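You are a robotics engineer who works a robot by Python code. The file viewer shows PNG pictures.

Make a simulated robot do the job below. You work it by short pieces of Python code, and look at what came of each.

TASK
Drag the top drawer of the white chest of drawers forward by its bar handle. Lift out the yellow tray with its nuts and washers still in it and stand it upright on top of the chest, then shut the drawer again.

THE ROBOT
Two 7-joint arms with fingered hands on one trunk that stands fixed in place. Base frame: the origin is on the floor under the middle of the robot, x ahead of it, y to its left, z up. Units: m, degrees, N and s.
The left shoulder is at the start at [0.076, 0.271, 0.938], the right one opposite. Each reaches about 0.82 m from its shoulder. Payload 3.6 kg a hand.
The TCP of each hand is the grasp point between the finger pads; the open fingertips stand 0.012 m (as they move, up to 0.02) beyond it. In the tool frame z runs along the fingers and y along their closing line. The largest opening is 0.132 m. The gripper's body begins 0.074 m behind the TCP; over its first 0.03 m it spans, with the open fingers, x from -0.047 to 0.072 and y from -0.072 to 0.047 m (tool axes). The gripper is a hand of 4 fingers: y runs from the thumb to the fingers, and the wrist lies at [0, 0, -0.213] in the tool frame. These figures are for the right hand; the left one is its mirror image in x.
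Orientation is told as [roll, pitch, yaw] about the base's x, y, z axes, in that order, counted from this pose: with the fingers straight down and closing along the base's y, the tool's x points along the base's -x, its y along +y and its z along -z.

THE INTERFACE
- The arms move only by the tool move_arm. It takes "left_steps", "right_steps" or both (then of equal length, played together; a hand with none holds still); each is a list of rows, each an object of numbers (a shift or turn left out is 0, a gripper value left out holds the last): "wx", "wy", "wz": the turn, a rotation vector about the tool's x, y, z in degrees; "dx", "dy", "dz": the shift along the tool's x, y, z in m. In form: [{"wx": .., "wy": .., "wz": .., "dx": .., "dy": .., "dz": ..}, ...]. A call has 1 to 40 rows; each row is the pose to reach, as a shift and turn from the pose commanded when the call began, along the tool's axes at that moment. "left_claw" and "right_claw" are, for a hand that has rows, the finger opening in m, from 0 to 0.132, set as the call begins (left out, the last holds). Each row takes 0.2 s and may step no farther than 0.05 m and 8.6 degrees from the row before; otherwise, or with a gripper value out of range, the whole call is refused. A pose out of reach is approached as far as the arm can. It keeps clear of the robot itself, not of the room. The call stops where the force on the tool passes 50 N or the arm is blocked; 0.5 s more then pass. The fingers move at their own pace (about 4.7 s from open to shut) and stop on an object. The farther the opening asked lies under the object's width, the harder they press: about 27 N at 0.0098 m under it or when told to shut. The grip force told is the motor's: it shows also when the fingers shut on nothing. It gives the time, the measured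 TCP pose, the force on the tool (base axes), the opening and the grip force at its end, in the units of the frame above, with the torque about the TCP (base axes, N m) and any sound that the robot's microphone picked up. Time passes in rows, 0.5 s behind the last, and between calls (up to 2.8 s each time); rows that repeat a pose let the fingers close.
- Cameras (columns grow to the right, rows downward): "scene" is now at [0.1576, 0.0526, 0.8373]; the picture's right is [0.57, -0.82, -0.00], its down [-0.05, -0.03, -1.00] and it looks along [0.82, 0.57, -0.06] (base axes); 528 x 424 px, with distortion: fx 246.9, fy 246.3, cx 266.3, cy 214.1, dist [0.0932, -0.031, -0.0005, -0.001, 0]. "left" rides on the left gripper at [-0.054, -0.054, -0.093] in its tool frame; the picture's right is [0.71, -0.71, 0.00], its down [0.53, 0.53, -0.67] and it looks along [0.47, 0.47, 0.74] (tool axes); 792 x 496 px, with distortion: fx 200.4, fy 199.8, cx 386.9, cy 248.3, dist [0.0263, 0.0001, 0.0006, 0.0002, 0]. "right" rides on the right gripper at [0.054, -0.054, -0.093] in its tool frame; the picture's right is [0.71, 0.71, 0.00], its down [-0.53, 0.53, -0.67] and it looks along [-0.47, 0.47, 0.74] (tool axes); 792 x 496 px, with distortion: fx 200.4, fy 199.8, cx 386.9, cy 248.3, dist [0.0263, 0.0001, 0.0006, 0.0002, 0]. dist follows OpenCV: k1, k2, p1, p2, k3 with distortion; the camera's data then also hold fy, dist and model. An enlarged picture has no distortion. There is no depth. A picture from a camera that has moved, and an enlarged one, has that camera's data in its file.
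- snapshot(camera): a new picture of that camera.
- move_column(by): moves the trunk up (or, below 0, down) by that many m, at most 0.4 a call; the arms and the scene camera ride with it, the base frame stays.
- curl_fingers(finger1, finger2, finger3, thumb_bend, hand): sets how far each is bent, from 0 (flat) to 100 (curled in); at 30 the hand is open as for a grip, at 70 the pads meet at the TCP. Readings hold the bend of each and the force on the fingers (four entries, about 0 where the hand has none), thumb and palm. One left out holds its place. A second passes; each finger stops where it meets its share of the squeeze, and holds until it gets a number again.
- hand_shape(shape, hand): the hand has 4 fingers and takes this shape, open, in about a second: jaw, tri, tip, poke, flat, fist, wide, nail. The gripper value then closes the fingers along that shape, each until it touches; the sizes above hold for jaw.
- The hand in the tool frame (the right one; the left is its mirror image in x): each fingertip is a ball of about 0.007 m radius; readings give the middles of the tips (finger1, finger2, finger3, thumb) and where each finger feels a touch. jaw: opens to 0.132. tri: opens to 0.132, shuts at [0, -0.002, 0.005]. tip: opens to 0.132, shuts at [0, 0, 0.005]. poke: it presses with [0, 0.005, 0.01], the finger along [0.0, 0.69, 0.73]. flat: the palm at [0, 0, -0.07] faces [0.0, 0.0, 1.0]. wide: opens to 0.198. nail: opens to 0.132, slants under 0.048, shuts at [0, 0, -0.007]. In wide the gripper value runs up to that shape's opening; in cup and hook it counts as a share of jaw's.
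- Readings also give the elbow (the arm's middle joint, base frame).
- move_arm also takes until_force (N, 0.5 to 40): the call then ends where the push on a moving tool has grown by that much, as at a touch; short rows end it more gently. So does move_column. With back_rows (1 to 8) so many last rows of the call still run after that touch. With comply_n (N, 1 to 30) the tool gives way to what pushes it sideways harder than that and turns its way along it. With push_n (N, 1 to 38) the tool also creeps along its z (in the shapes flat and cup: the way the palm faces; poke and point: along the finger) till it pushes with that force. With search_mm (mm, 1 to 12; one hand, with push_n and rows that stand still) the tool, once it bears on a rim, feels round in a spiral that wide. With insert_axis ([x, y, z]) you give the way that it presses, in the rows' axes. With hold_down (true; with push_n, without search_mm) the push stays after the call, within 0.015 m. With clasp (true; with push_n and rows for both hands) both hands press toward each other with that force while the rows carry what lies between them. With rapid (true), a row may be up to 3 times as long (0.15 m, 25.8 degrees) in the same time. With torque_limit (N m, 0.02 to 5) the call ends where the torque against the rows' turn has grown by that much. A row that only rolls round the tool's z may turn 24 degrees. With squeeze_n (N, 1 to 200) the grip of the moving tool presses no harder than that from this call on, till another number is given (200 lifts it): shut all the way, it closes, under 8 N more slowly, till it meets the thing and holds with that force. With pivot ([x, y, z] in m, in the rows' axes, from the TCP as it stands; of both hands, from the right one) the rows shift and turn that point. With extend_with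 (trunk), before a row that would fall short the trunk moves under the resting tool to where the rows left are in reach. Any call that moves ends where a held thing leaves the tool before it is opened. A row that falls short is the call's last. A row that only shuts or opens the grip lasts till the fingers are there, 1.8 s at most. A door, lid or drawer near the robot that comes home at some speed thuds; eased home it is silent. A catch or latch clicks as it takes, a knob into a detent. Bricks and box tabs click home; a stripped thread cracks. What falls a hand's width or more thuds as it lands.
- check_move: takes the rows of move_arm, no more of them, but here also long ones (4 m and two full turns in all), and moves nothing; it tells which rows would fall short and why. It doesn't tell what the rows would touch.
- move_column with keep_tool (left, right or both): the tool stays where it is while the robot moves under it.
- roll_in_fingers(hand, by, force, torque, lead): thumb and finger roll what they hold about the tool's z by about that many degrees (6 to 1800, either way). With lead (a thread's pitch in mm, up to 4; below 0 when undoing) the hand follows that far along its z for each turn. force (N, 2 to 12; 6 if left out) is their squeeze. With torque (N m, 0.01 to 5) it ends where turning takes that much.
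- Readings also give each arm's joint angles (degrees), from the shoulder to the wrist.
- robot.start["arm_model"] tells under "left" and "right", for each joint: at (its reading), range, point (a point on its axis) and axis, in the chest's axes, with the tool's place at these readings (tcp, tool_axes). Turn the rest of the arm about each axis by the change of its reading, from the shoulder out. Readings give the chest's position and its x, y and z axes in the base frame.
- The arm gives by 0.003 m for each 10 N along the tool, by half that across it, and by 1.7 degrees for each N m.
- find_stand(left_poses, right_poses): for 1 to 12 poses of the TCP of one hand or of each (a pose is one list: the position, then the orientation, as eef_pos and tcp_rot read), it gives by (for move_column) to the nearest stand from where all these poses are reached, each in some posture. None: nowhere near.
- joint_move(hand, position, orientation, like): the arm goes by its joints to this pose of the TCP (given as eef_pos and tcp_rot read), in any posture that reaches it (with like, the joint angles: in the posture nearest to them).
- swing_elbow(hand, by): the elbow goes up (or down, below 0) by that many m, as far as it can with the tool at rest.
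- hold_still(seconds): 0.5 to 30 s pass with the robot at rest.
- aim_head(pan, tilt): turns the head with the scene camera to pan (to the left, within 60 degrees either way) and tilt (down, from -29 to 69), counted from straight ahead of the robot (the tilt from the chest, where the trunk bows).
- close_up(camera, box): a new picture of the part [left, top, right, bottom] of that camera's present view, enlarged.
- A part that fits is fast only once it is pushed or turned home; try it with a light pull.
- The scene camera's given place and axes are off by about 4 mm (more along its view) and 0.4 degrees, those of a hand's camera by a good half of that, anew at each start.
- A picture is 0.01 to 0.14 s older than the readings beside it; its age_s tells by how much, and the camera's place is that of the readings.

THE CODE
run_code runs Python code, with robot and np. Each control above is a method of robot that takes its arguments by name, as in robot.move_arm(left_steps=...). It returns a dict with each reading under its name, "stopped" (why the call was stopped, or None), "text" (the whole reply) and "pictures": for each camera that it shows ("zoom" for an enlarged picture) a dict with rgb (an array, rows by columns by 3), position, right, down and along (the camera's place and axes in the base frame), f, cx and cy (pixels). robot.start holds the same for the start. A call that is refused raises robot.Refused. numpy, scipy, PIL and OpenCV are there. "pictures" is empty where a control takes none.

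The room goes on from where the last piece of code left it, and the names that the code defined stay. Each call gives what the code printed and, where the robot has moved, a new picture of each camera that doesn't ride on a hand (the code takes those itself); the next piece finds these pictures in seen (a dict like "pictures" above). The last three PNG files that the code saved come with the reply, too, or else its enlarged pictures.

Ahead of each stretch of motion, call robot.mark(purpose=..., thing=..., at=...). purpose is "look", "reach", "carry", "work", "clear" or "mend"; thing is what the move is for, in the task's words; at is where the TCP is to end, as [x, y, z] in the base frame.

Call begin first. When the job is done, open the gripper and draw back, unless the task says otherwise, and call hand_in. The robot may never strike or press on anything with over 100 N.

Request:
begin()

```text
The code runs in /workdir/runs/start0.
time: 0.0
left_eef_pos: [0.3729, 0.4135, 1.0231]
left_tcp_rot: [0.0, 0.0, 0.0]
left_ft_force: [0.1, 0.2, -0.6]
left_moment: [0.01, 0.03, 0.01]
left_gripper_width: 0.1319
left_gripper_force: 0.2
left_shape: jaw
left_bend: [30.0, 30.0, 30.0, 30.0]
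left_finger forces: [0.1, 0.1, 0.1, 0.0, 0.0, 0.0]
left_fingertips: [[-0.0732, -0.0007, 0.0047], [-0.0002, 0.0722, 0.0053], [0.0733, -0.0003, 0.0055], [0.0002, -0.0734, 0.0048]]
left_joint angles: [167.5, 94.4, -119.6, 96.1, -54.7, 115.2, -57.4]
left_elbow: [0.147, 0.5306, 1.0988]
right_eef_pos: [0.417, 0.0262, 1.0818]
right_tcp_rot: [0.0, 0.1, 0.0]
right_ft_force: [0.3, 0.0, 1.1]
right_moment: [0.02, -0.01, 0.02]
right_gripper_width: 0.1321
right_gripper_force: 0.0
right_shape: jaw
right_bend: [30.0, 30.0, 30.0, 30.0]
right_finger forces: [0.0, 0.0, 0.1, 0.1, 0.0, 0.0]
right_fingertips: [[0.0713, 0.0006, 0.005], [0.0001, 0.0724, 0.0045], [-0.0722, -0.0006, 0.0045], [-0.0004, -0.0733, 0.0052]]
right_joint angles: [149.3, 22.7, -80.9, 45.3, 131.0, -115.2, -25.7]
right_elbow: [0.2861, -0.192, 1.1556]
trunk travel left (down, up): [-0.182, 0.494]
chest position: [0.0443, 0.0002, 0.9036]
chest axes: [[0.9778, -0.0003, -0.2098], [0.0002, 1.0, -0.0001], [0.2098, 0.0, 0.9778]]
head pan, tilt: [34.6, 3.2]
at 0 s; pictures: scene
```

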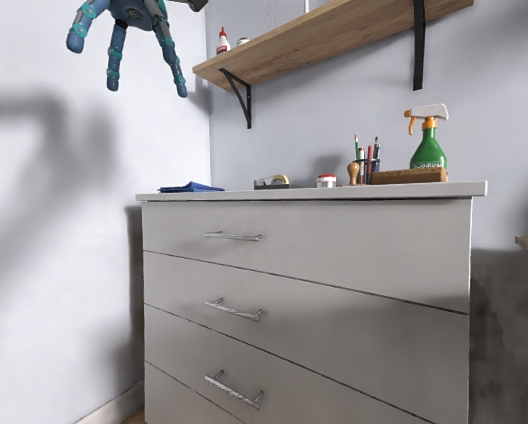

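```python
from PIL import Image
import cv2, json
s=robot.start
print([k for k in s.keys()])
print(s['arm_model'])
for k,v in s['pictures'].items():
    print(k,{a:b for a,b in v.items() if a!='rgb'})
P={}
for c in ['left','right']:
    r=robot.snapshot(camera=c)
    p=r['pictures'][c]; P[c]=p
    print(c,{a:b for a,b in p.items() if a!='rgb'})
    Image.fromarray(p['rgb']).resize((1584,992),Image.LANCZOS).save(c+'0.png')
Image.fromarray(s['pictures']['scene']['rgb']).resize((1584,1272),Image.LANCZOS).save('scene0.png')
```

```text
['stopped', 'text', 'time', 'left_eef_pos', 'left_tcp_rot', 'left_ft_force', 'left_moment', 'left_gripper_width', 'left_gripper_force', 'left_shape', 'left_bend', 'left_finger forces', 'left_fingertips', 'left_joint angles', 'left_elbow', 'right_eef_pos', 'right_tcp_rot', 'right_ft_force', 'right_moment', 'right_gripper_width', 'right_gripper_force', 'right_shape', 'right_bend', 'right_finger forces', 'right_fingertips', 'right_joint angles', 'right_elbow', 'trunk travel left (down, up)', 'chest position', 'chest axes', 'head pan, tilt', 'pictures', 'arm_model']
{'left': {'at': [167.52, 94.41, -119.59, 96.13, -54.75, 115.22, -57.43], 'range': [[-66.0, 170.0], [-23.0, 147.0], [-147.0, 147.0], [2.0, 144.0], [-164.0, 164.0], [-115.0, 115.0], [-172.0, 172.0]], 'point': [[0.0189, 0.2145, 0.0014], [0.0232, 0.2708, 0.0393], [0.0276, 0.352, 0.0856], [0.0573, 0.53, 0.2121], [0.1212, 0.509, 0.2815], [0.2497, 0.4136, 0.3944], [0.2612, 0.4136, 0.3406]], 'axis': [[0.0003, -0.9553, -0.2956], [-0.9766, -0.0639, 0.2056], [-0.0473, -0.8679, -0.4946], [0.7455, 0.2988, -0.5957], [-0.656, 0.4873, -0.5765], [0.5267, 0.8426, 0.1129], [-0.2097, 0.0001, 0.9778]], 'slides': [False, False, False, False, False, False, False], 'tcp': [0.2943, 0.4136, 0.1863], 'tool_axes':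 [[-0.9778, 0.0003, -0.2097], [0.0003, 1.0, 0.0], [0.2097, -0.0001, -0.9778]]}, 'right': {'at': [149.34, 22.73, -80.88, 45.33, 130.99, -115.24, -25.73], 'range': [[-66.0, 170.0], [-23.0, 147.0], [-147.0, 147.0], [2.0, 144.0], [-164.0, 164.0], [-115.0, 115.0], [-172.0, 172.0]], 'point': [[0.0189, -0.2146, 0.0013], [0.0291, -0.2716, 0.0371], [0.0765, -0.2566, 0.1163], [0.1847, -0.1927, 0.2974], [0.2241, -0.1345, 0.3637], [0.2817, 0.0251, 0.4615], [0.2932, 0.0251, 0.4078]], 'axis': [[-0.0003, -0.9554, 0.2955], [0.8606, -0.1507, -0.4865], [0.5069, 0.1608, 0.8469], [-0.8576, -0.0059, 0.5143], [0.294, 0.8149, 0.4995], [0.8811, -0.4337, 0.1889], [0.2097, 0.0003, -0.9778]], 'slides': [False, False, False, False, False, False, False], 'tcp': [0.3263, 0.0252, 0.2534], 'tool_axes': [[-0.9778, -0.0005, -0.2097], [-0.0006, 1.0, 0.0002], [0.2097, 0.0003, -0.9778]]}}
scene {'position': array([0.1576, 0.0526, 0.8373]), 'right': array([ 5.679e-01, -8.231e-01, -5.000e-04]), 'down': array([-0.0473, -0.0321, -0.9984]), 'along': array([ 0.8217,  0.567 , -0.0572]), 'f': 246.9, 'cx': 266.3, 'cy': 214.1, 'fy': 246.3, 'dist': array([ 0.0932, -0.031 , -0.0005, -0.001 ,  0.    ]), 'model': 'radial', 'age_s': 0.042}
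right {'position': array([ 0.3659, -0.0292,  1.1753]), 'right': array([-0.7077,  0.7065,  0.0029]), 'down': array([0.5272, 0.5255, 0.6678]), 'along': array([ 0.4702,  0.4742, -0.7444]), 'f': 200.4, 'cx': 386.9, 'cy': 248.3, 'fy': 199.8, 'dist': array([0.0263, 0.0001, 0.0006, 0.0002, 0.    ]), 'model': 'radial', 'age_s': 0.041}
left {'position': array([0.4272, 0.3592, 1.1148]), 'right': array([-7.073e-01, -7.069e-01,  4.000e-04]), 'down': array([-0.5247,  0.5255,  0.6698]), 'along': array([-0.4737,  0.4735, -0.7426]), 'f': 200.4, 'cx': 386.9, 'cy': 248.3, 'fy': 199.8, 'dist': array([0.0263, 0.0001, 0.0006, 0.0002, 0.    ]), 'model': 'radial', 'age_s': 0.041}
left {'position': array([0.4272, 0.3592, 1.1148]), 'right': array([-7.073e-01, -7.069e-01,  4.000e-04]), 'down': array([-0.5247,  0.5255,  0.6698]), 'along': array([-0.4737,  0.4735, -0.7426]), 'f': 200.4, 'cx': 386.9, 'cy': 248.3, 'fy': 199.8, 'dist': array([0.0263, 0.0001, 0.0006, 0.0002, 0.    ]), 'model': 'radial', 'age_s': 0.041}
right {'position': array([ 0.3659, -0.0292,  1.1753]), 'right': array([-0.7077,  0.7065,  0.0029]), 'down': array([0.5272, 0.5255, 0.6678]), 'along': array([ 0.4702,  0.4742, -0.7444]), 'f': 200.4, 'cx': 386.9, 'cy': 248.3, 'fy': 199.8, 'dist': array([0.0263, 0.0001, 0.0006, 0.0002, 0.    ]), 'model': 'radial', 'age_s': 0.041}
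at 0 s; pictures: left0.png, right0.png, scene0.png
```

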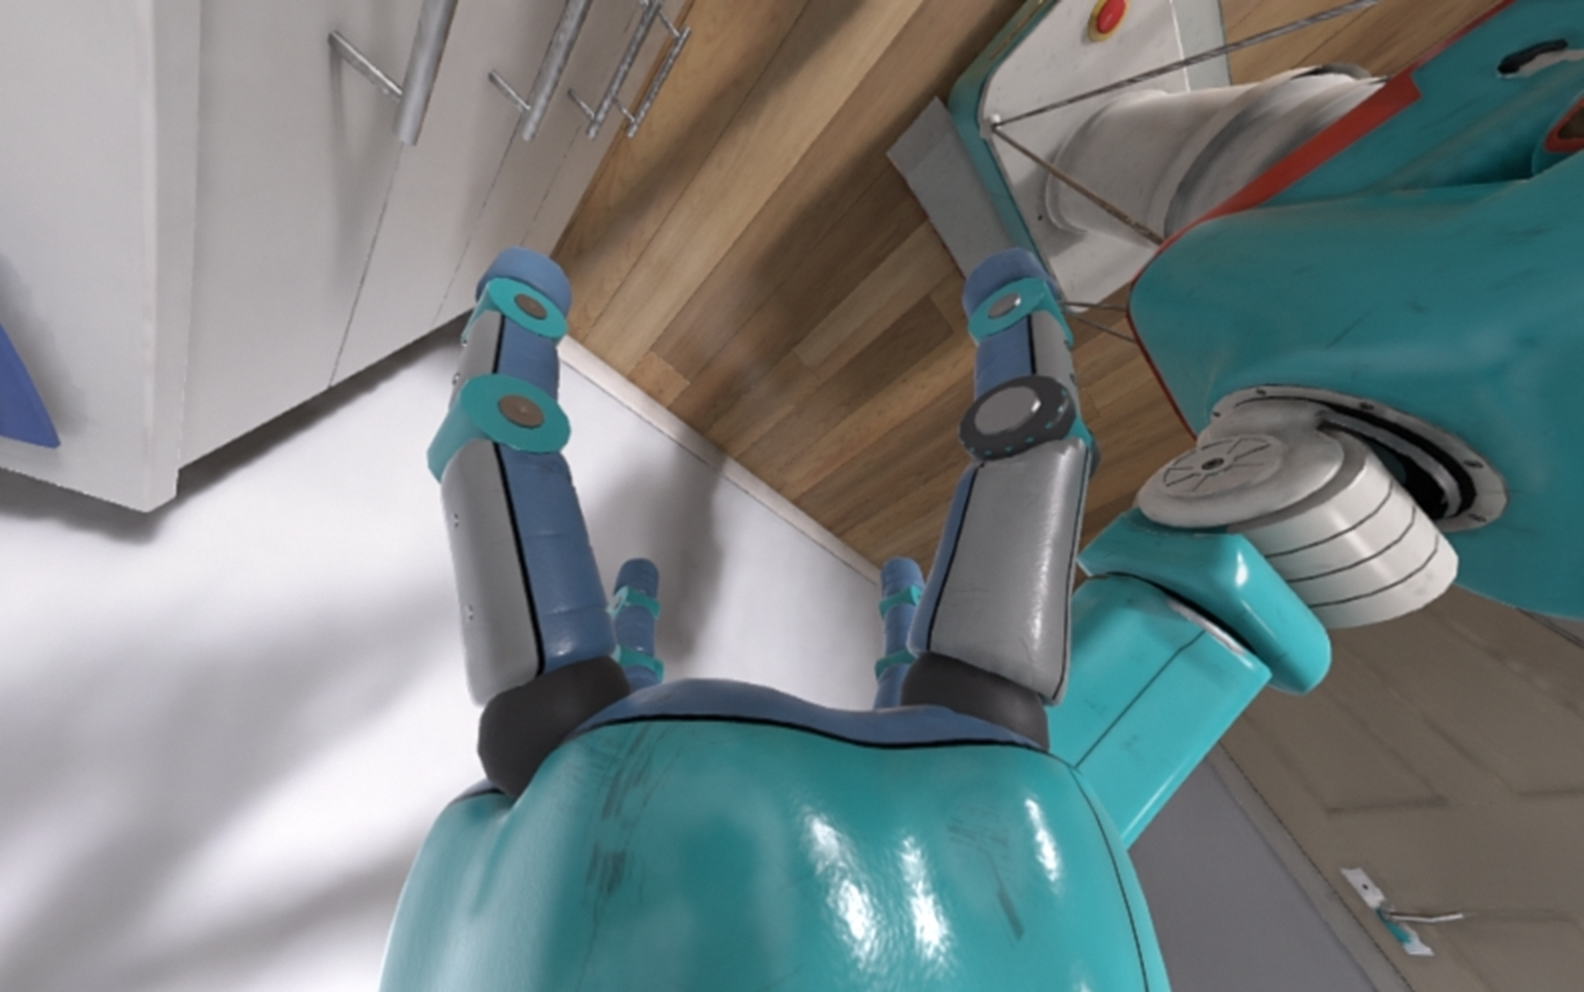

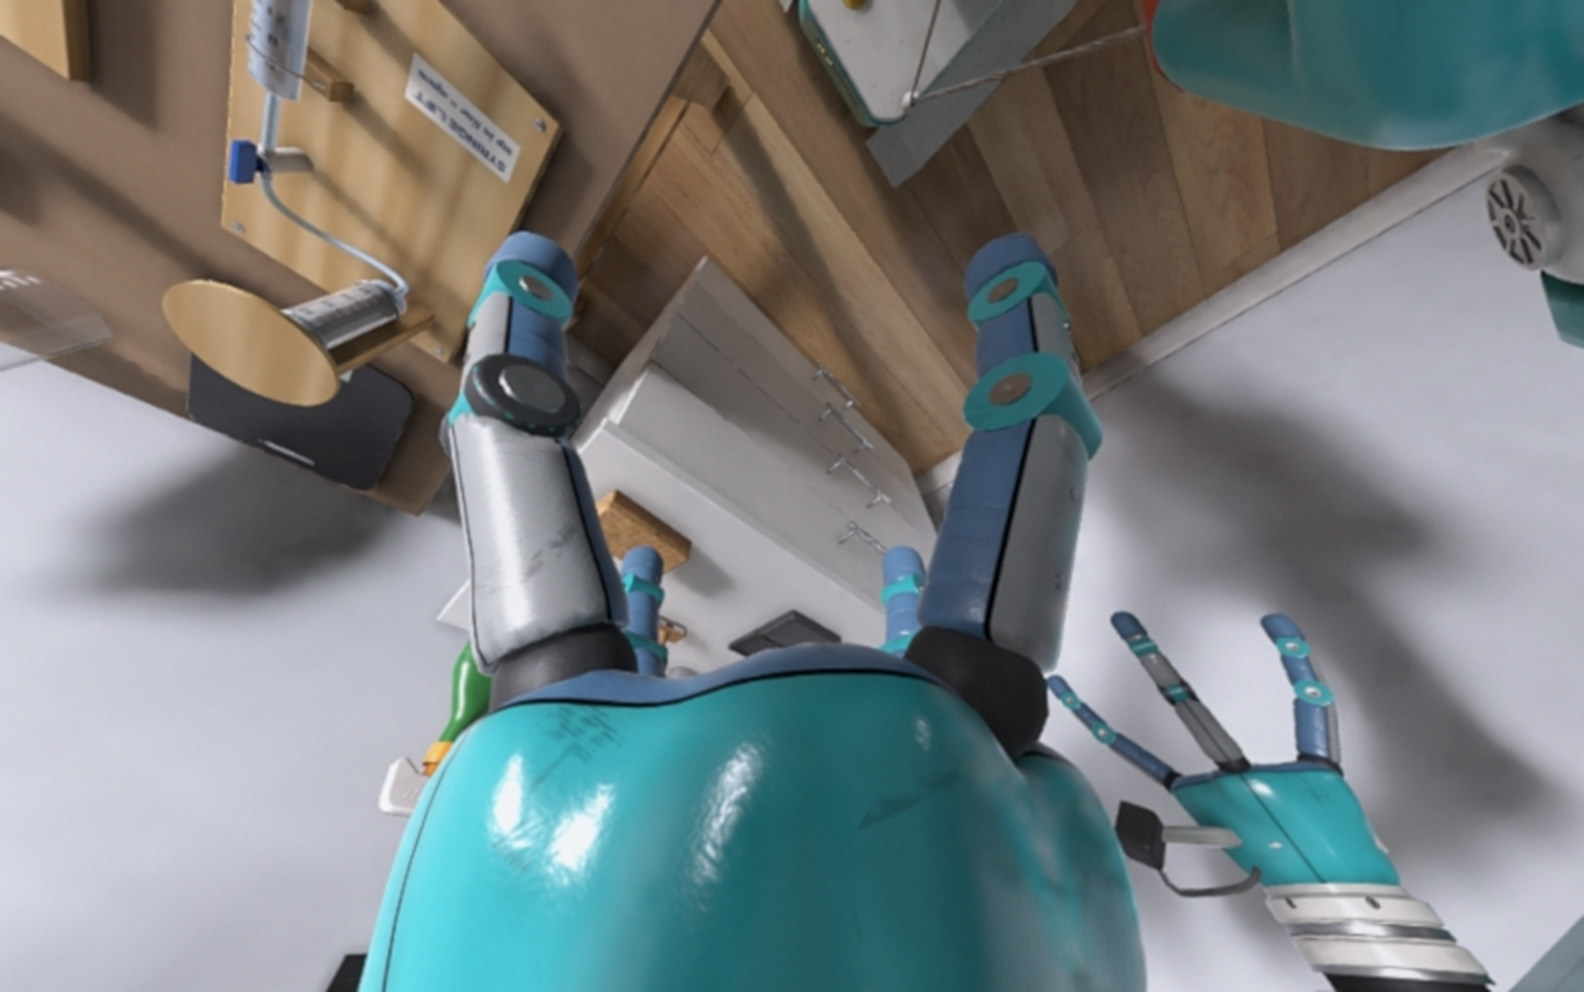

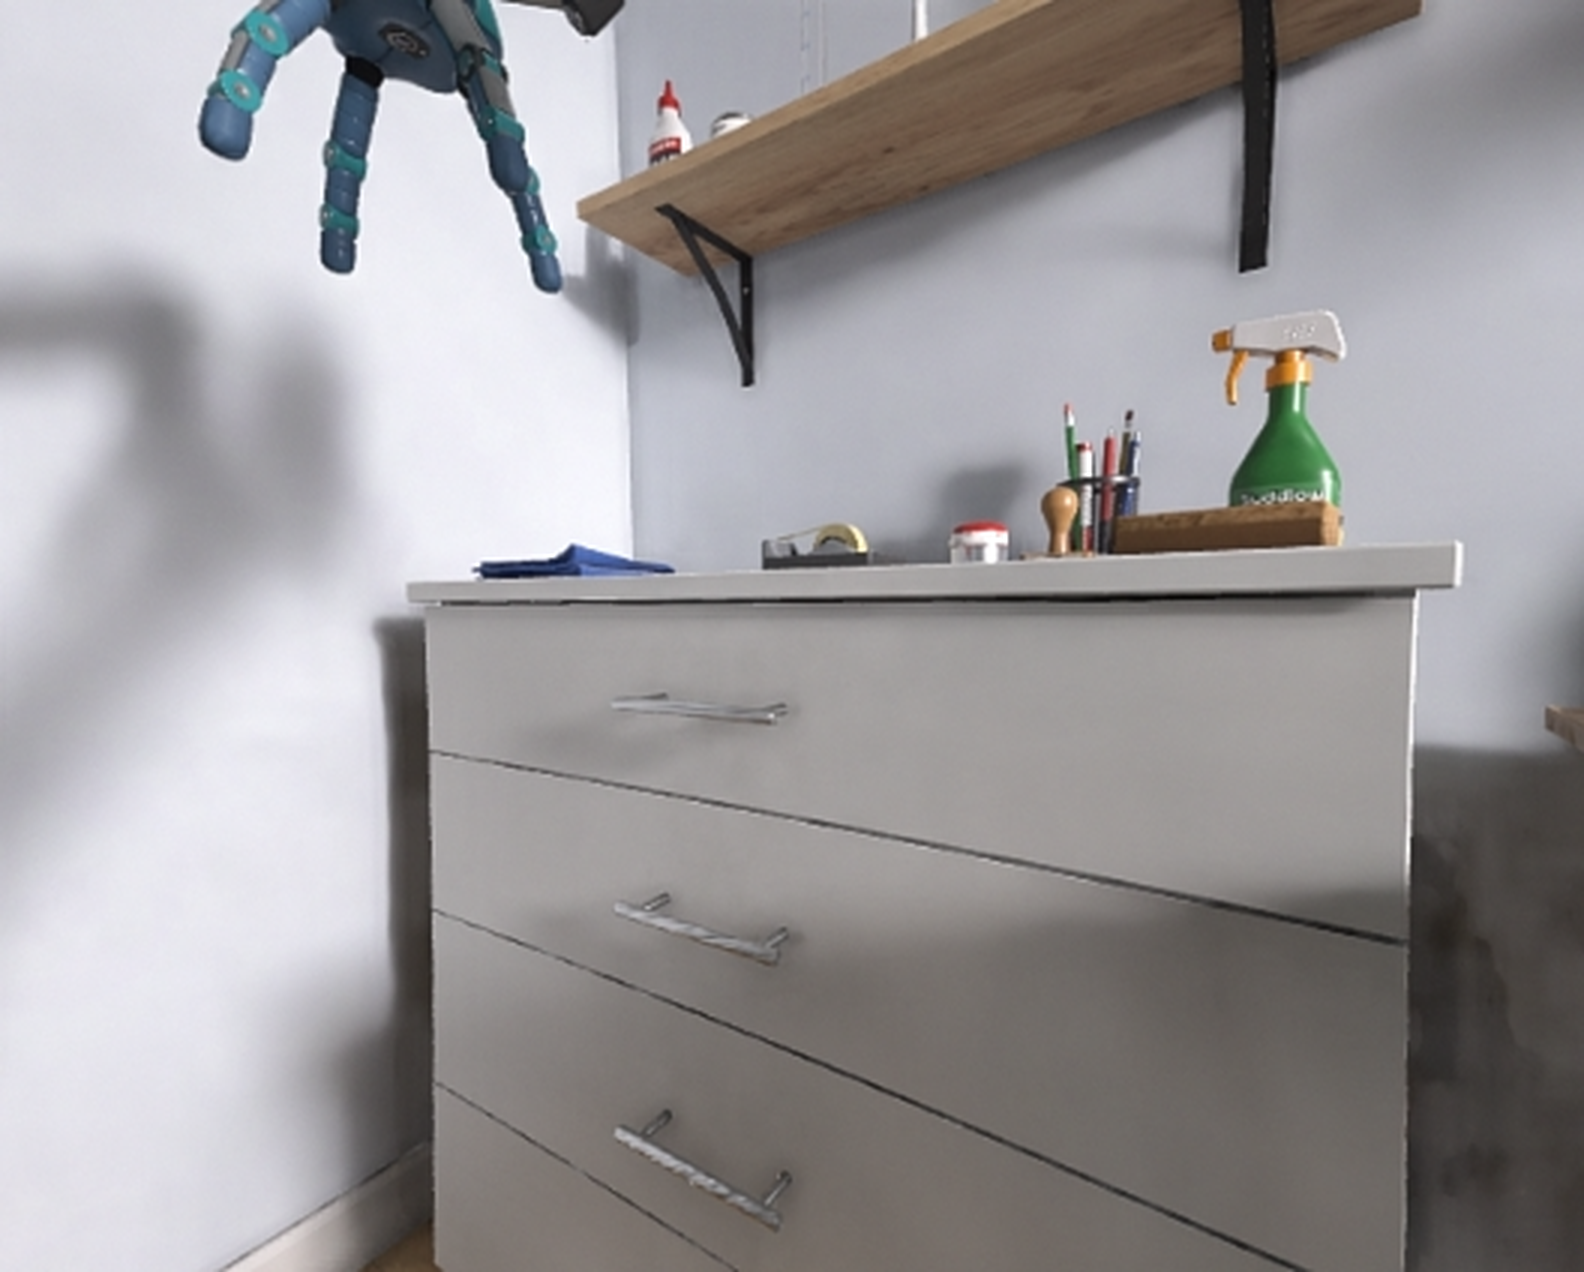

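```python
from scipy.spatial.transform import Rotation as Rot
def ray(p,u,v):
    fy=p.get('fy',p['f'])
    K=np.array([[p['f'],0,p['cx']],[0,fy,p['cy']],[0,0,1]],float)
    d=p.get('dist',None)
    if d is None: x,y=(u-p['cx'])/p['f'],(v-p['cy'])/fy
    else:
        x,y=cv2.undistortPointsIter(np.array([[[u,v]]],float),K,np.array(d,float),None,None,(3,100,1e-9))[0,0]
    r=np.array(p['right'])*x+np.array(p['down'])*y+np.array(p['along'])
    return np.array(p['position'],float),r/np.linalg.norm(r)
def proj(p,X):
    X=np.atleast_2d(X)-np.array(p['position'])
    c=np.stack([X@np.array(p['right']),X@np.array(p['down']),X@np.array(p['along'])],1)
    fy=p.get('fy',p['f'])
    K=np.array([[p['f'],0,p['cx']],[0,fy,p['cy']],[0,0,1]],float)
    d=p.get('dist',None)
    return cv2.projectPoints(c,np.zeros(3),np.zeros(3),K,np.zeros(5) if d is None else np.array(d,float))[0][:,0]
def tri(rays):
    A=np.zeros((3,3));b=np.zeros(3)
    for o,d in rays:
        M=np.eye(3)-np.outer(d,d);A+=M;b+=M@o
    X=np.linalg.solve(A,b)
    return X,[float(np.linalg.norm(np.cross(X-o,d)).round(4)) for o,d in rays]
def onplane(r,n,c):
    o,d=r;n=np.array(n,float);return o+d*(c-n@o)/(n@d)
def onz(r,z): return onplane(r,[0,0,1],z)
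def zoom(c,box,name):
    p=robot.close_up(camera=c,box=box)['pictures']['zoom']
    Image.fromarray(p['rgb']).save(name+'.png'); print(name,p['rgb'].shape,{a:b for a,b in p.items() if a!='rgb'})
    return p
np.set_printoptions(precision=4,suppress=True)
S0=s['pictures']['scene'];L0=P['left'];R0=P['right']
zs=zoom('scene',[190,205,278,275],'zs')
zl=zoom('left',[150,0,290,88],'zl')
zr=zoom('right',[370,210,490,286],'zr')
```

```text
zs (425, 528, 3) {'position': array([0.1576, 0.0526, 0.8373]), 'right': array([ 0.5679, -0.8231, -0.0005]), 'down': array([-0.0473, -0.0321, -0.9984]), 'along': array([ 0.8217,  0.567 , -0.0572]), 'f': 1493.0, 'cx': 457.2, 'cy': 56.4, 'age_s': 0.042}
zl (498, 792, 3) {'position': array([0.4272, 0.3592, 1.1148]), 'right': array([-0.7073, -0.7069,  0.0004]), 'down': array([-0.5247,  0.5255,  0.6698]), 'along': array([-0.4737,  0.4735, -0.7426]), 'f': 1167.2, 'cx': 1325.6, 'cy': 1393.2, 'age_s': 0.041}
zr (498, 792, 3) {'position': array([ 0.3659, -0.0292,  1.1753]), 'right': array([-0.7077,  0.7065,  0.0029]), 'down': array([0.5272, 0.5255, 0.6678]), 'along': array([ 0.4702,  0.4742, -0.7444]), 'f': 1311.2, 'cx': 116.3, 'cy': 251.3, 'age_s': 0.041}
at 0 s; pictures: zs.png, zl.png, zr.png
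```

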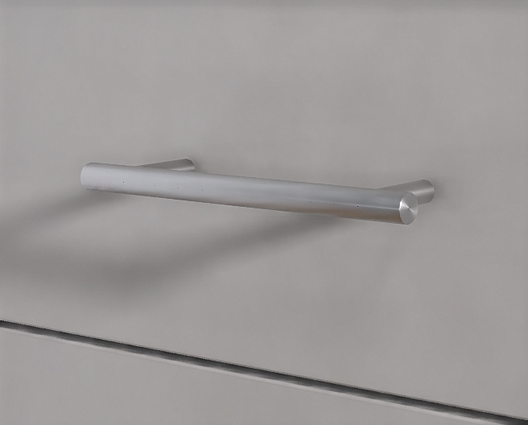

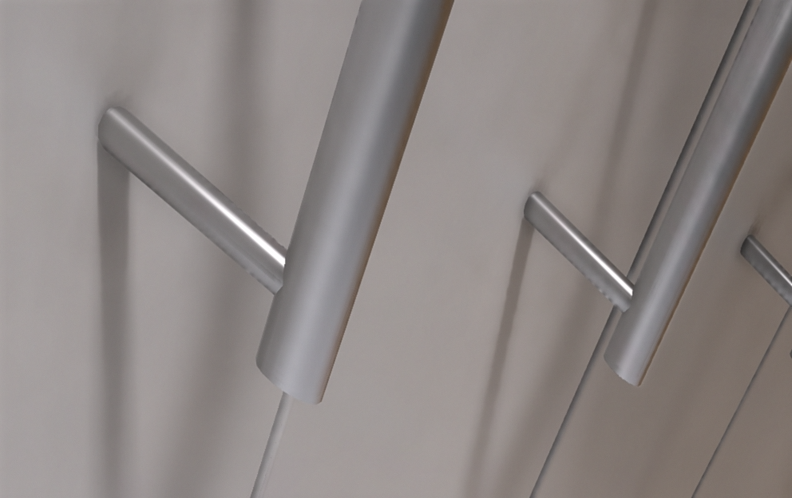

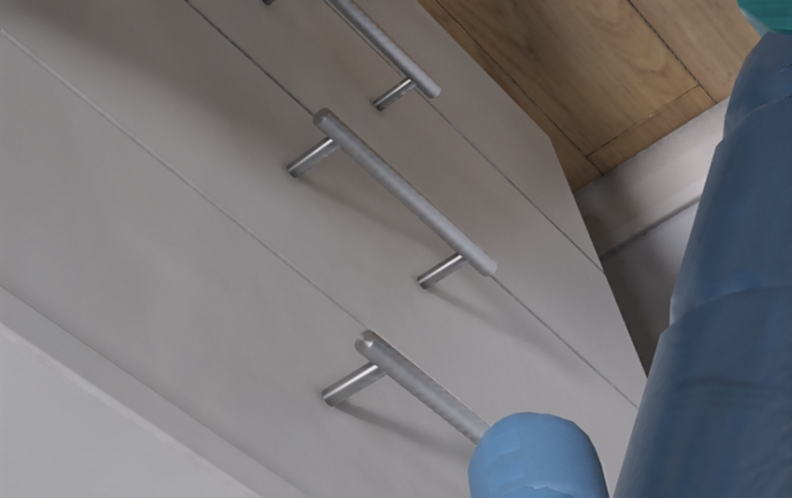

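```python
print('left end',tri([ray(zs,85,176),ray(zl,290,384)]))
print('left post foot',tri([ray(zs,189,167),ray(zl,113,126)]))
print('right end',tri([ray(zs,409,208),ray(zr,366,341)]))
print('right post foot',tri([ray(zs,427,190),ray(zr,329,398)]))
# second handle
print('2 left',tri([ray(zl,623,371),ray(zr,490,269),ray(S0,616/3-.33,906/3-.33)]))
print('2 right',tri([ray(zr,322,118),ray(S0,774/3-.33,957/3-.33)]))
print('2 left foot',tri([ray(zl,534,204),ray(zr,423,283)]))
# top corners
print('top FL',tri([ray(S0,408/3-.33,584/3-.33),ray(L0,148/2-.25,513/2-.25)]))
print('top FR',tri([ray(S0,1457/3-.33,541/3-.33),ray(R0,604/2-.25,428/2-.25)]))
z1=zoom('scene',[330,90,500,226],'z1')
z2=zoom('scene',[125,140,265,252],'z2')
z3=zoom('scene',[240,120,390,240],'z3')
```

```text
left end (array([0.5916, 0.5402, 0.7501]), [0.0042, 0.0042])
left post foot (array([0.6302, 0.5186, 0.7515]), [0.003, 0.003])
right end (array([0.5914, 0.3687, 0.7497]), [0.0041, 0.0041])
right post foot (array([0.6283, 0.3872, 0.7502]), [0.0042, 0.0042])
2 left (array([0.5929, 0.5389, 0.5712]), [0.0025, 0.005, 0.0059])
2 right (array([0.5915, 0.3701, 0.5731]), [0.0046, 0.0046])
2 left foot (array([0.6354, 0.5213, 0.5616]), [0.0016, 0.0016])
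top FL (array([0.6251, 0.9193, 0.8547]), [0.0034, 0.0034])
top FR (array([0.6135, 0.0054, 0.8624]), [0.0037, 0.0037])
z1 (425, 528, 3) {'position': array([0.1576, 0.0526, 0.8373]), 'right': array([ 0.5679, -0.8231, -0.0005]), 'down': array([-0.0473, -0.0321, -0.9984]), 'along': array([ 0.8217,  0.567 , -0.0572]), 'f': 788.3, 'cx': -189.9, 'cy': 387.0, 'age_s': 0.042}
z2 (425, 528, 3) {'position': array([0.1576, 0.0526, 0.8373]), 'right': array([ 0.5679, -0.8231, -0.0005]), 'down': array([-0.0473, -0.0321, -0.9984]), 'along': array([ 0.8217,  0.567 , -0.0572]), 'f': 940.5, 'cx': 528.1, 'cy': 280.6, 'age_s': 0.042}
z3 (425, 528, 3) {'position': array([0.1576, 0.0526, 0.8373]), 'right': array([ 0.5679, -0.8231, -0.0005]), 'down': array([-0.0473, -0.0321, -0.9984]), 'along': array([ 0.8217,  0.567 , -0.0572]), 'f': 882.9, 'cx': 93.9, 'cy': 332.3, 'age_s': 0.042}
at 0 s; pictures: z1.png, z2.png, z3.png
```

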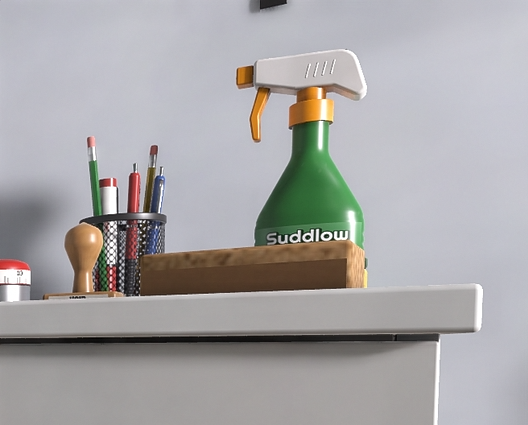

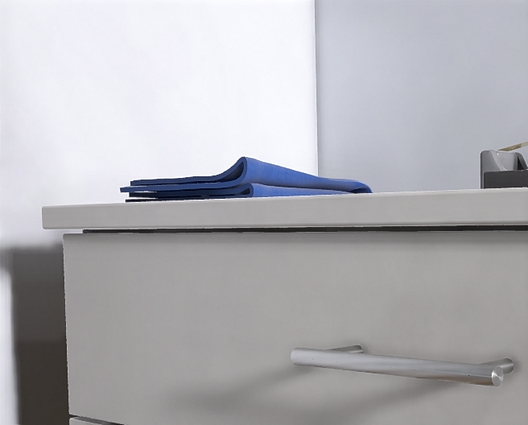

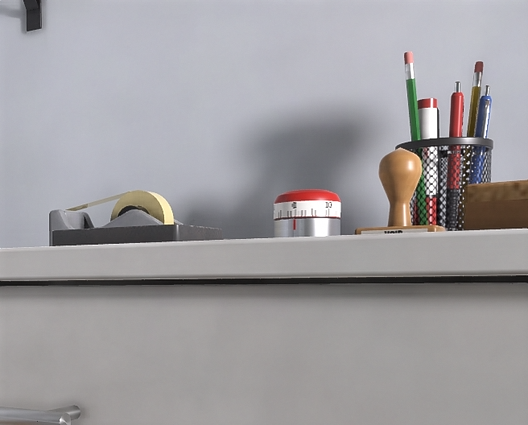

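```python
RB=np.diag([-1.,1,-1])
def rpy2R(r): return Rot.from_euler('xyz',r,degrees=True).as_matrix()@RB
def R2rpy(R): return Rot.from_matrix(R@RB.T).as_euler('xyz',degrees=True)
def Rz(a): return Rot.from_euler('z',a,degrees=True).as_matrix()
def Ry(a): return Rot.from_euler('y',a,degrees=True).as_matrix()
def Rx(a): return Rot.from_euler('x',a,degrees=True).as_matrix()
def pose(p,R): return [float(x) for x in list(p)+list(R2rpy(R))]
def Rhandle(tilt,roll=-45): return Ry(-90+tilt)@RB@Rz(roll)
for roll in (45,-45):
    print(roll,Rhandle(0,roll)@np.array([-.054,-.054,-.093]))
for tilt in (5,20):
    Rh=Rhandle(tilt)
    ps=[pose([.6,.454,.75],Rh),pose([.45,.454,.75],Rh),pose([.3,.454,.75],Rh),pose([.25,.454,.77],Rh)]
    print(tilt,robot.find_stand(left_poses=ps)['text'])
    ps+= [pose([.5,.45,.72],RB),pose([.5,.45,.95],RB),pose([.72,.45,.95],RB),pose([.72,.45,.89],RB)]
    print(tilt,robot.find_stand(left_poses=ps)['text'])
AM=s['arm_model']
def fk(hand,q,st):
    m=AM[hand];R=np.eye(3);t=np.zeros(3);pts=[]
    for i in range(7):
        a=np.array(m['axis'][i]);a=a/np.linalg.norm(a);p=np.array(m['point'][i])
        pts.append(R@p+t)
        Ri=Rot.from_rotvec(a*np.radians(q[i]-m['at'][i])).as_matrix()
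        t=R@(p-Ri@p)+t;R=R@Ri
    tcp=R@np.array(m['tcp'])+t; T=R@np.array(m['tool_axes']).T
    C=np.array(st['chest axes']).T;c=np.array(st['chest position'])
    return C@tcp+c,C@T,np.array([C@p+c for p in pts])
print(fk('left',s['left_joint angles'],s))
```

```text
45 [-0.093  -0.0764  0.    ]
-45 [-0.093   0.      0.0764]
5 by: 0.1
5 by: None
20 by: 0.1
20 by: None
(array([0.3713, 0.4136, 1.0239]), array([[-1.0001, -0.0002, -0.0006],
       [-0.0001,  1.    , -0.0011],
       [ 0.0006, -0.0011, -1.0001]]), array([[0.0631, 0.2147, 0.901 ],
       [0.0753, 0.271 , 0.9371],
       [0.0893, 0.3522, 0.9815],
       [0.145 , 0.5302, 1.0989],
       [0.2221, 0.5092, 1.1534],
       [0.3714, 0.4138, 1.2368],
       [0.3714, 0.4138, 1.1817]]))
at 0 s; pictures: scene
```

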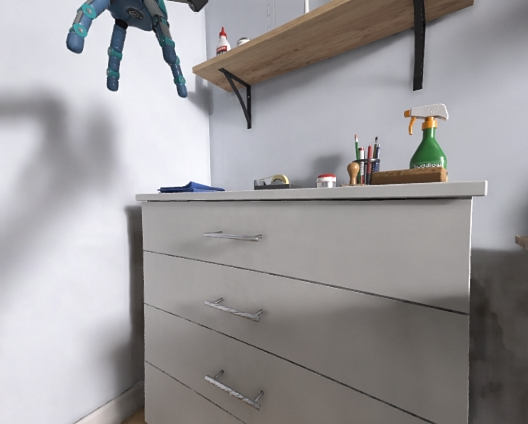

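```python
for lean in (0,15,30,45,60):
    out=[]
    for x in (.62,.66,.70,.74,.78,.82):
        R=Ry(-lean)@RB
        out.append((x,robot.find_stand(left_poses=[pose([x,.42,.89],R)])['by']))
    print(lean,out)
for lean in (0,15,30,45):
    out=[]
    for (x,y) in ((.45,.45),(.5,.45),(.55,.45),(.5,.7),(.5,.2)):
        R=Ry(-lean)@RB
        out.append((x,y,robot.find_stand(left_poses=[pose([x,y,.70],R)])['by']))
    print(lean,out)
_,_,pts=fk('left',s['left_joint angles'],s)
print(np.linalg.norm(pts[3]-pts[1]),np.linalg.norm(pts[5]-pts[3]))
```

```text
0 [(0.62, None), (0.66, None), (0.7, None), (0.74, None), (0.78, None), (0.82, None)]
15 [(0.62, 0.0), (0.66, 0.0), (0.7, None), (0.74, None), (0.78, None), (0.82, None)]
30 [(0.62, 0.0), (0.66, 0.0), (0.7, 0.0), (0.74, None), (0.78, None), (0.82, None)]
45 [(0.62, 0.0), (0.66, 0.0), (0.7, 0.0), (0.74, 0.0), (0.78, None), (0.82, None)]
60 [(0.62, 0.0), (0.66, 0.0), (0.7, 0.0), (0.74, -0.1), (0.78, -0.1), (0.82, -0.1)]
0 [(0.45, 0.45, 0.0), (0.5, 0.45, 0.0), (0.55, 0.45, -0.1), (0.5, 0.7, None), (0.5, 0.2, 0.0)]
15 [(0.45, 0.45, 0.0), (0.5, 0.45, 0.0), (0.55, 0.45, 0.0), (0.5, 0.7, -0.1), (0.5, 0.2, 0.0)]
30 [(0.45, 0.45, 0.0), (0.5, 0.45, 0.0), (0.55, 0.45, 0.0), (0.5, 0.7, -0.1), (0.5, 0.2, 0.0)]
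45 [(0.45, 0.45, 0.0), (0.5, 0.45, 0.0), (0.55, 0.45, 0.0), (0.5, 0.7, -0.1), (0.5, 0.2, 0.0)]
0.313375484721071 0.2895060737625427
at 0 s; pictures: scene
```

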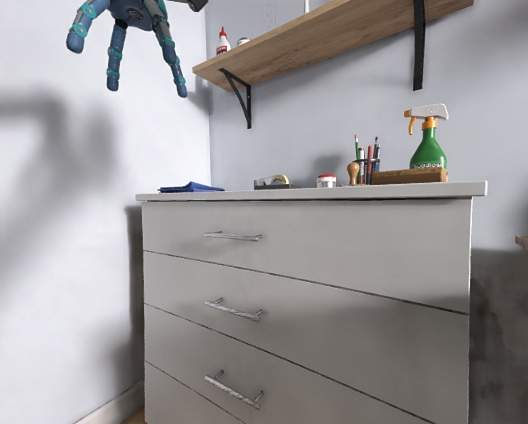

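```python
robot.mark(purpose="look",thing="top of the white chest of drawers",at=[0.373,0.414,1.22])
r=robot.move_column(by=0.2)
print(r['text'])
r=robot.aim_head(pan=35,tilt=27)
print(r['text'])
st=r
S1=robot.snapshot(camera='scene')['pictures']['scene']
Image.fromarray(S1['rgb']).resize((1584,1272),Image.LANCZOS).save('scene1.png')
print({a:b for a,b in S1.items() if a!='rgb'})
```

```text
time: 2.9
left_eef_pos: [0.3734, 0.4138, 1.2216]
left_tcp_rot: [-0.1, 0.3, -0.2]
left_ft_force: [0.3, -0.3, -0.4]
left_moment: [0.02, 0.06, -0.02]
left_gripper_width: 0.1319
left_gripper_force: 0.0
left_shape: jaw
left_bend: [30.0, 30.0, 30.0, 30.0]
left_finger forces: [0.1, 0.0, 0.1, 0.1, 0.0, 0.0]
left_fingertips: [[-0.0732, -0.0007, 0.0047], [-0.0002, 0.0722, 0.0053], [0.0733, -0.0003, 0.0055], [0.0002, -0.0734, 0.0048]]
left_joint angles: [136.7, 89.2, -99.2, 89.9, -57.5, 115.2, -59.6]
left_elbow: [0.1416, 0.5222, 1.2995]
right_eef_pos: [0.419, 0.0265, 1.2809]
right_tcp_rot: [0.3, 0.0, 0.1]
right_ft_force: [-0.3, -0.3, 0.5]
right_moment: [0.0, 0.0, 0.03]
right_gripper_width: 0.1321
right_gripper_force: 0.0
right_shape: jaw
right_bend: [30.0, 30.0, 30.0, 30.0]
right_finger forces: [0.0, 0.0, 0.1, 0.0, 0.1, 0.0]
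right_fingertips: [[0.0713, 0.0006, 0.005], [0.0001, 0.0724, 0.0045], [-0.0722, -0.0006, 0.0045], [-0.0004, -0.0733, 0.0052]]
right_joint angles: [144.1, 13.7, -101.7, 28.4, 145.4, -114.8, -41.1]
right_elbow: [0.241, -0.1509, 1.3512]
trunk travel left (down, up): [-0.382, 0.294]
chest position: [0.0111, 0.0007, 1.104]
chest axes: [[0.9989, -0.0002, -0.0475], [0.0002, 1.0, -0.0001], [0.0475, 0.0001, 0.9989]]
head pan, tilt: [34.6, 3.2]
time: 4.2
left_eef_pos: [0.3724, 0.4145, 1.222]
left_tcp_rot: [-0.1, 0.2, -0.2]
left_ft_force: [0.4, -0.4, 0.4]
left_moment: [0.01, -0.04, -0.01]
left_gripper_width: 0.1319
left_gripper_force: 0.1
left_shape: jaw
left_bend: [30.0, 30.0, 30.0, 30.0]
left_finger forces: [0.0, 0.0, 0.0, 0.0, 0.0, 0.0]
left_fingertips: [[-0.0732, -0.0007, 0.0047], [-0.0002, 0.0722, 0.0053], [0.0733, -0.0003, 0.0055], [0.0002, -0.0734, 0.0048]]
left_joint angles: [136.8, 89.2, -99.2, 89.8, -57.5, 115.3, -59.6]
left_elbow: [0.1401, 0.5227, 1.3024]
right_eef_pos: [0.4181, 0.0253, 1.2808]
right_tcp_rot: [0.3, -0.1, 0.1]
right_ft_force: [0.6, 0.1, 0.4]
right_moment: [-0.02, 0.0, -0.03]
right_gripper_width: 0.1321
right_gripper_force: 0.1
right_shape: jaw
right_bend: [30.0, 30.0, 30.0, 30.0]
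right_finger forces: [0.1, 0.0, 0.0, 0.0, 0.1, 0.1]
right_fingertips: [[0.0713, 0.0006, 0.005], [0.0001, 0.0724, 0.0045], [-0.0722, -0.0006, 0.0045], [-0.0004, -0.0733, 0.0052]]
right_joint angles: [144.2, 13.7, -101.7, 28.3, 145.4, -114.9, -41.2]
right_elbow: [0.241, -0.1509, 1.3512]
trunk travel left (down, up): [-0.382, 0.294]
chest position: [0.0108, 0.0007, 1.104]
chest axes: [[0.9989, -0.0002, -0.0472], [0.0002, 1.0, -0.0001], [0.0472, 0.0001, 0.9989]]
head pan, tilt: [35.0, 26.9]
{'position': array([0.1533, 0.0532, 1.0062]), 'right': array([ 0.5729, -0.8196, -0.0004]), 'down': array([-0.3719, -0.2595, -0.8913]), 'along': array([ 0.7304,  0.5108, -0.4535]), 'f': 246.9, 'cx': 266.3, 'cy': 214.1, 'fy': 246.3, 'dist': array([ 0.0932, -0.031 , -0.0005, -0.001 ,  0.    ]), 'model': 'radial', 'age_s': 0.049}
at 4 s; pictures: scene, scene1.png
```

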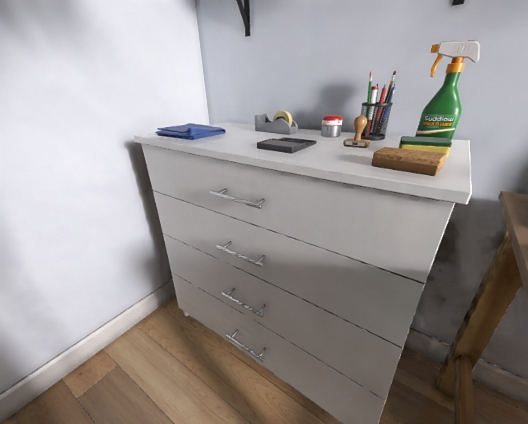

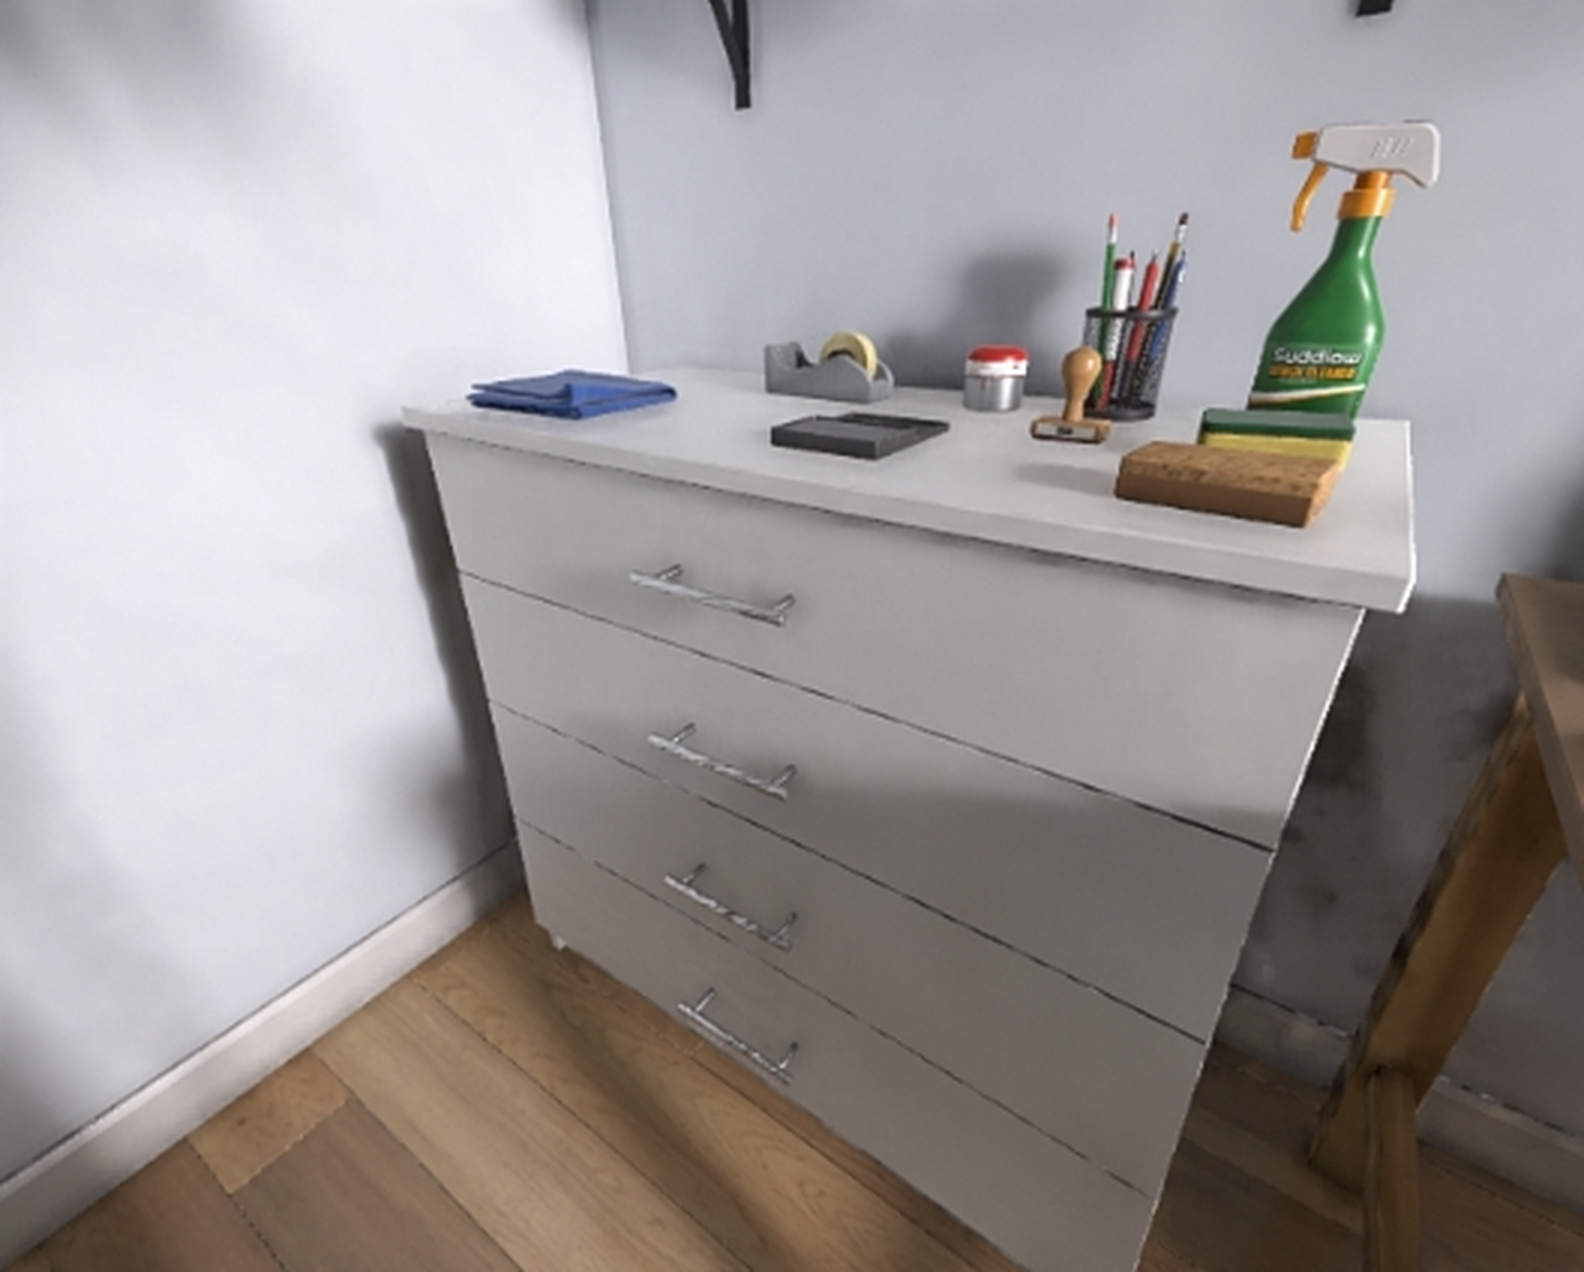

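```python
zs1=zoom('scene',[195,165,283,235],'zs1')
zt1=zoom('scene',[125,90,255,195],'zt1')
zt2=zoom('scene',[240,90,390,210],'zt2')
L1=robot.snapshot(camera='left')['pictures']['left'];R1=robot.snapshot(camera='right')['pictures']['right']
```

```text
zs1 (425, 528, 3) {'position': array([0.1533, 0.0532, 1.0062]), 'right': array([ 0.5729, -0.8196, -0.0004]), 'down': array([-0.3719, -0.2595, -0.8913]), 'along': array([ 0.7304,  0.5108, -0.4535]), 'f': 1493.0, 'cx': 427.2, 'cy': 297.4, 'age_s': 0.049}
zt1 (425, 528, 3) {'position': array([0.1533, 0.0532, 1.0062]), 'right': array([ 0.5729, -0.8196, -0.0004]), 'down': array([-0.3719, -0.2595, -0.8913]), 'along': array([ 0.7304,  0.5108, -0.4535]), 'f': 1016.8, 'cx': 569.5, 'cy': 501.4, 'age_s': 0.049}
zt2 (425, 528, 3) {'position': array([0.1533, 0.0532, 1.0062]), 'right': array([ 0.5729, -0.8196, -0.0004]), 'down': array([-0.3719, -0.2595, -0.8913]), 'along': array([ 0.7304,  0.5108, -0.4535]), 'f': 882.8, 'cx': 93.8, 'cy': 437.0, 'age_s': 0.049}
at 4 s; pictures: zs1.png, zt1.png, zt2.png
```

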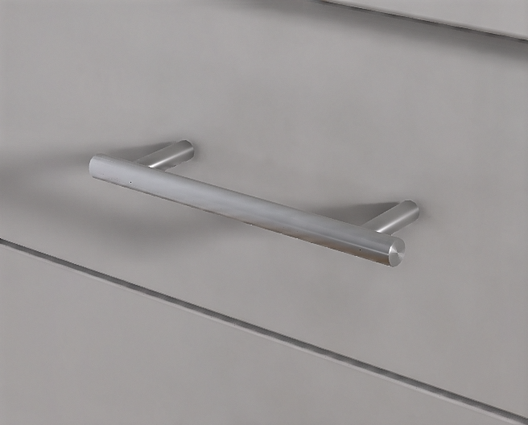

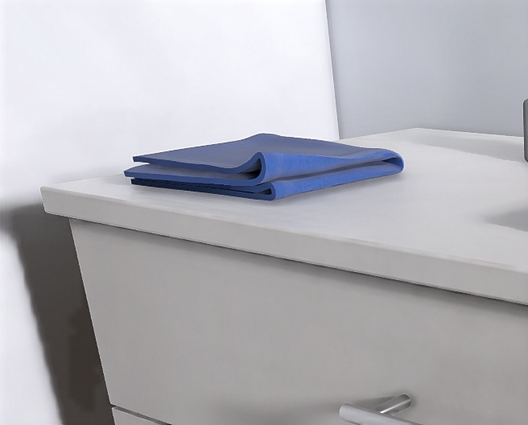

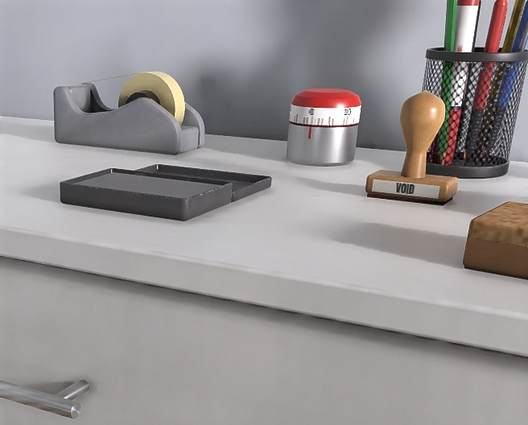

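```python
def big(p,name,k=2):
    h,w=p['rgb'].shape[:2]
    Image.fromarray(p['rgb']).resize((w*k,h*k),Image.LANCZOS).save(name+'.png')
big(L1,'L1');big(R1,'R1')
zt3=zoom('scene',[360,120,490,225],'zt3')
```

```text
zt3 (425, 528, 3) {'position': array([0.1533, 0.0532, 1.0062]), 'right': array([ 0.5729, -0.8196, -0.0004]), 'down': array([-0.3719, -0.2595, -0.8913]), 'along': array([ 0.7304,  0.5108, -0.4535]), 'f': 1018.3, 'cx': -364.6, 'cy': 380.1, 'age_s': 0.049}
at 4 s; pictures: L1.png, R1.png, zt3.png
```

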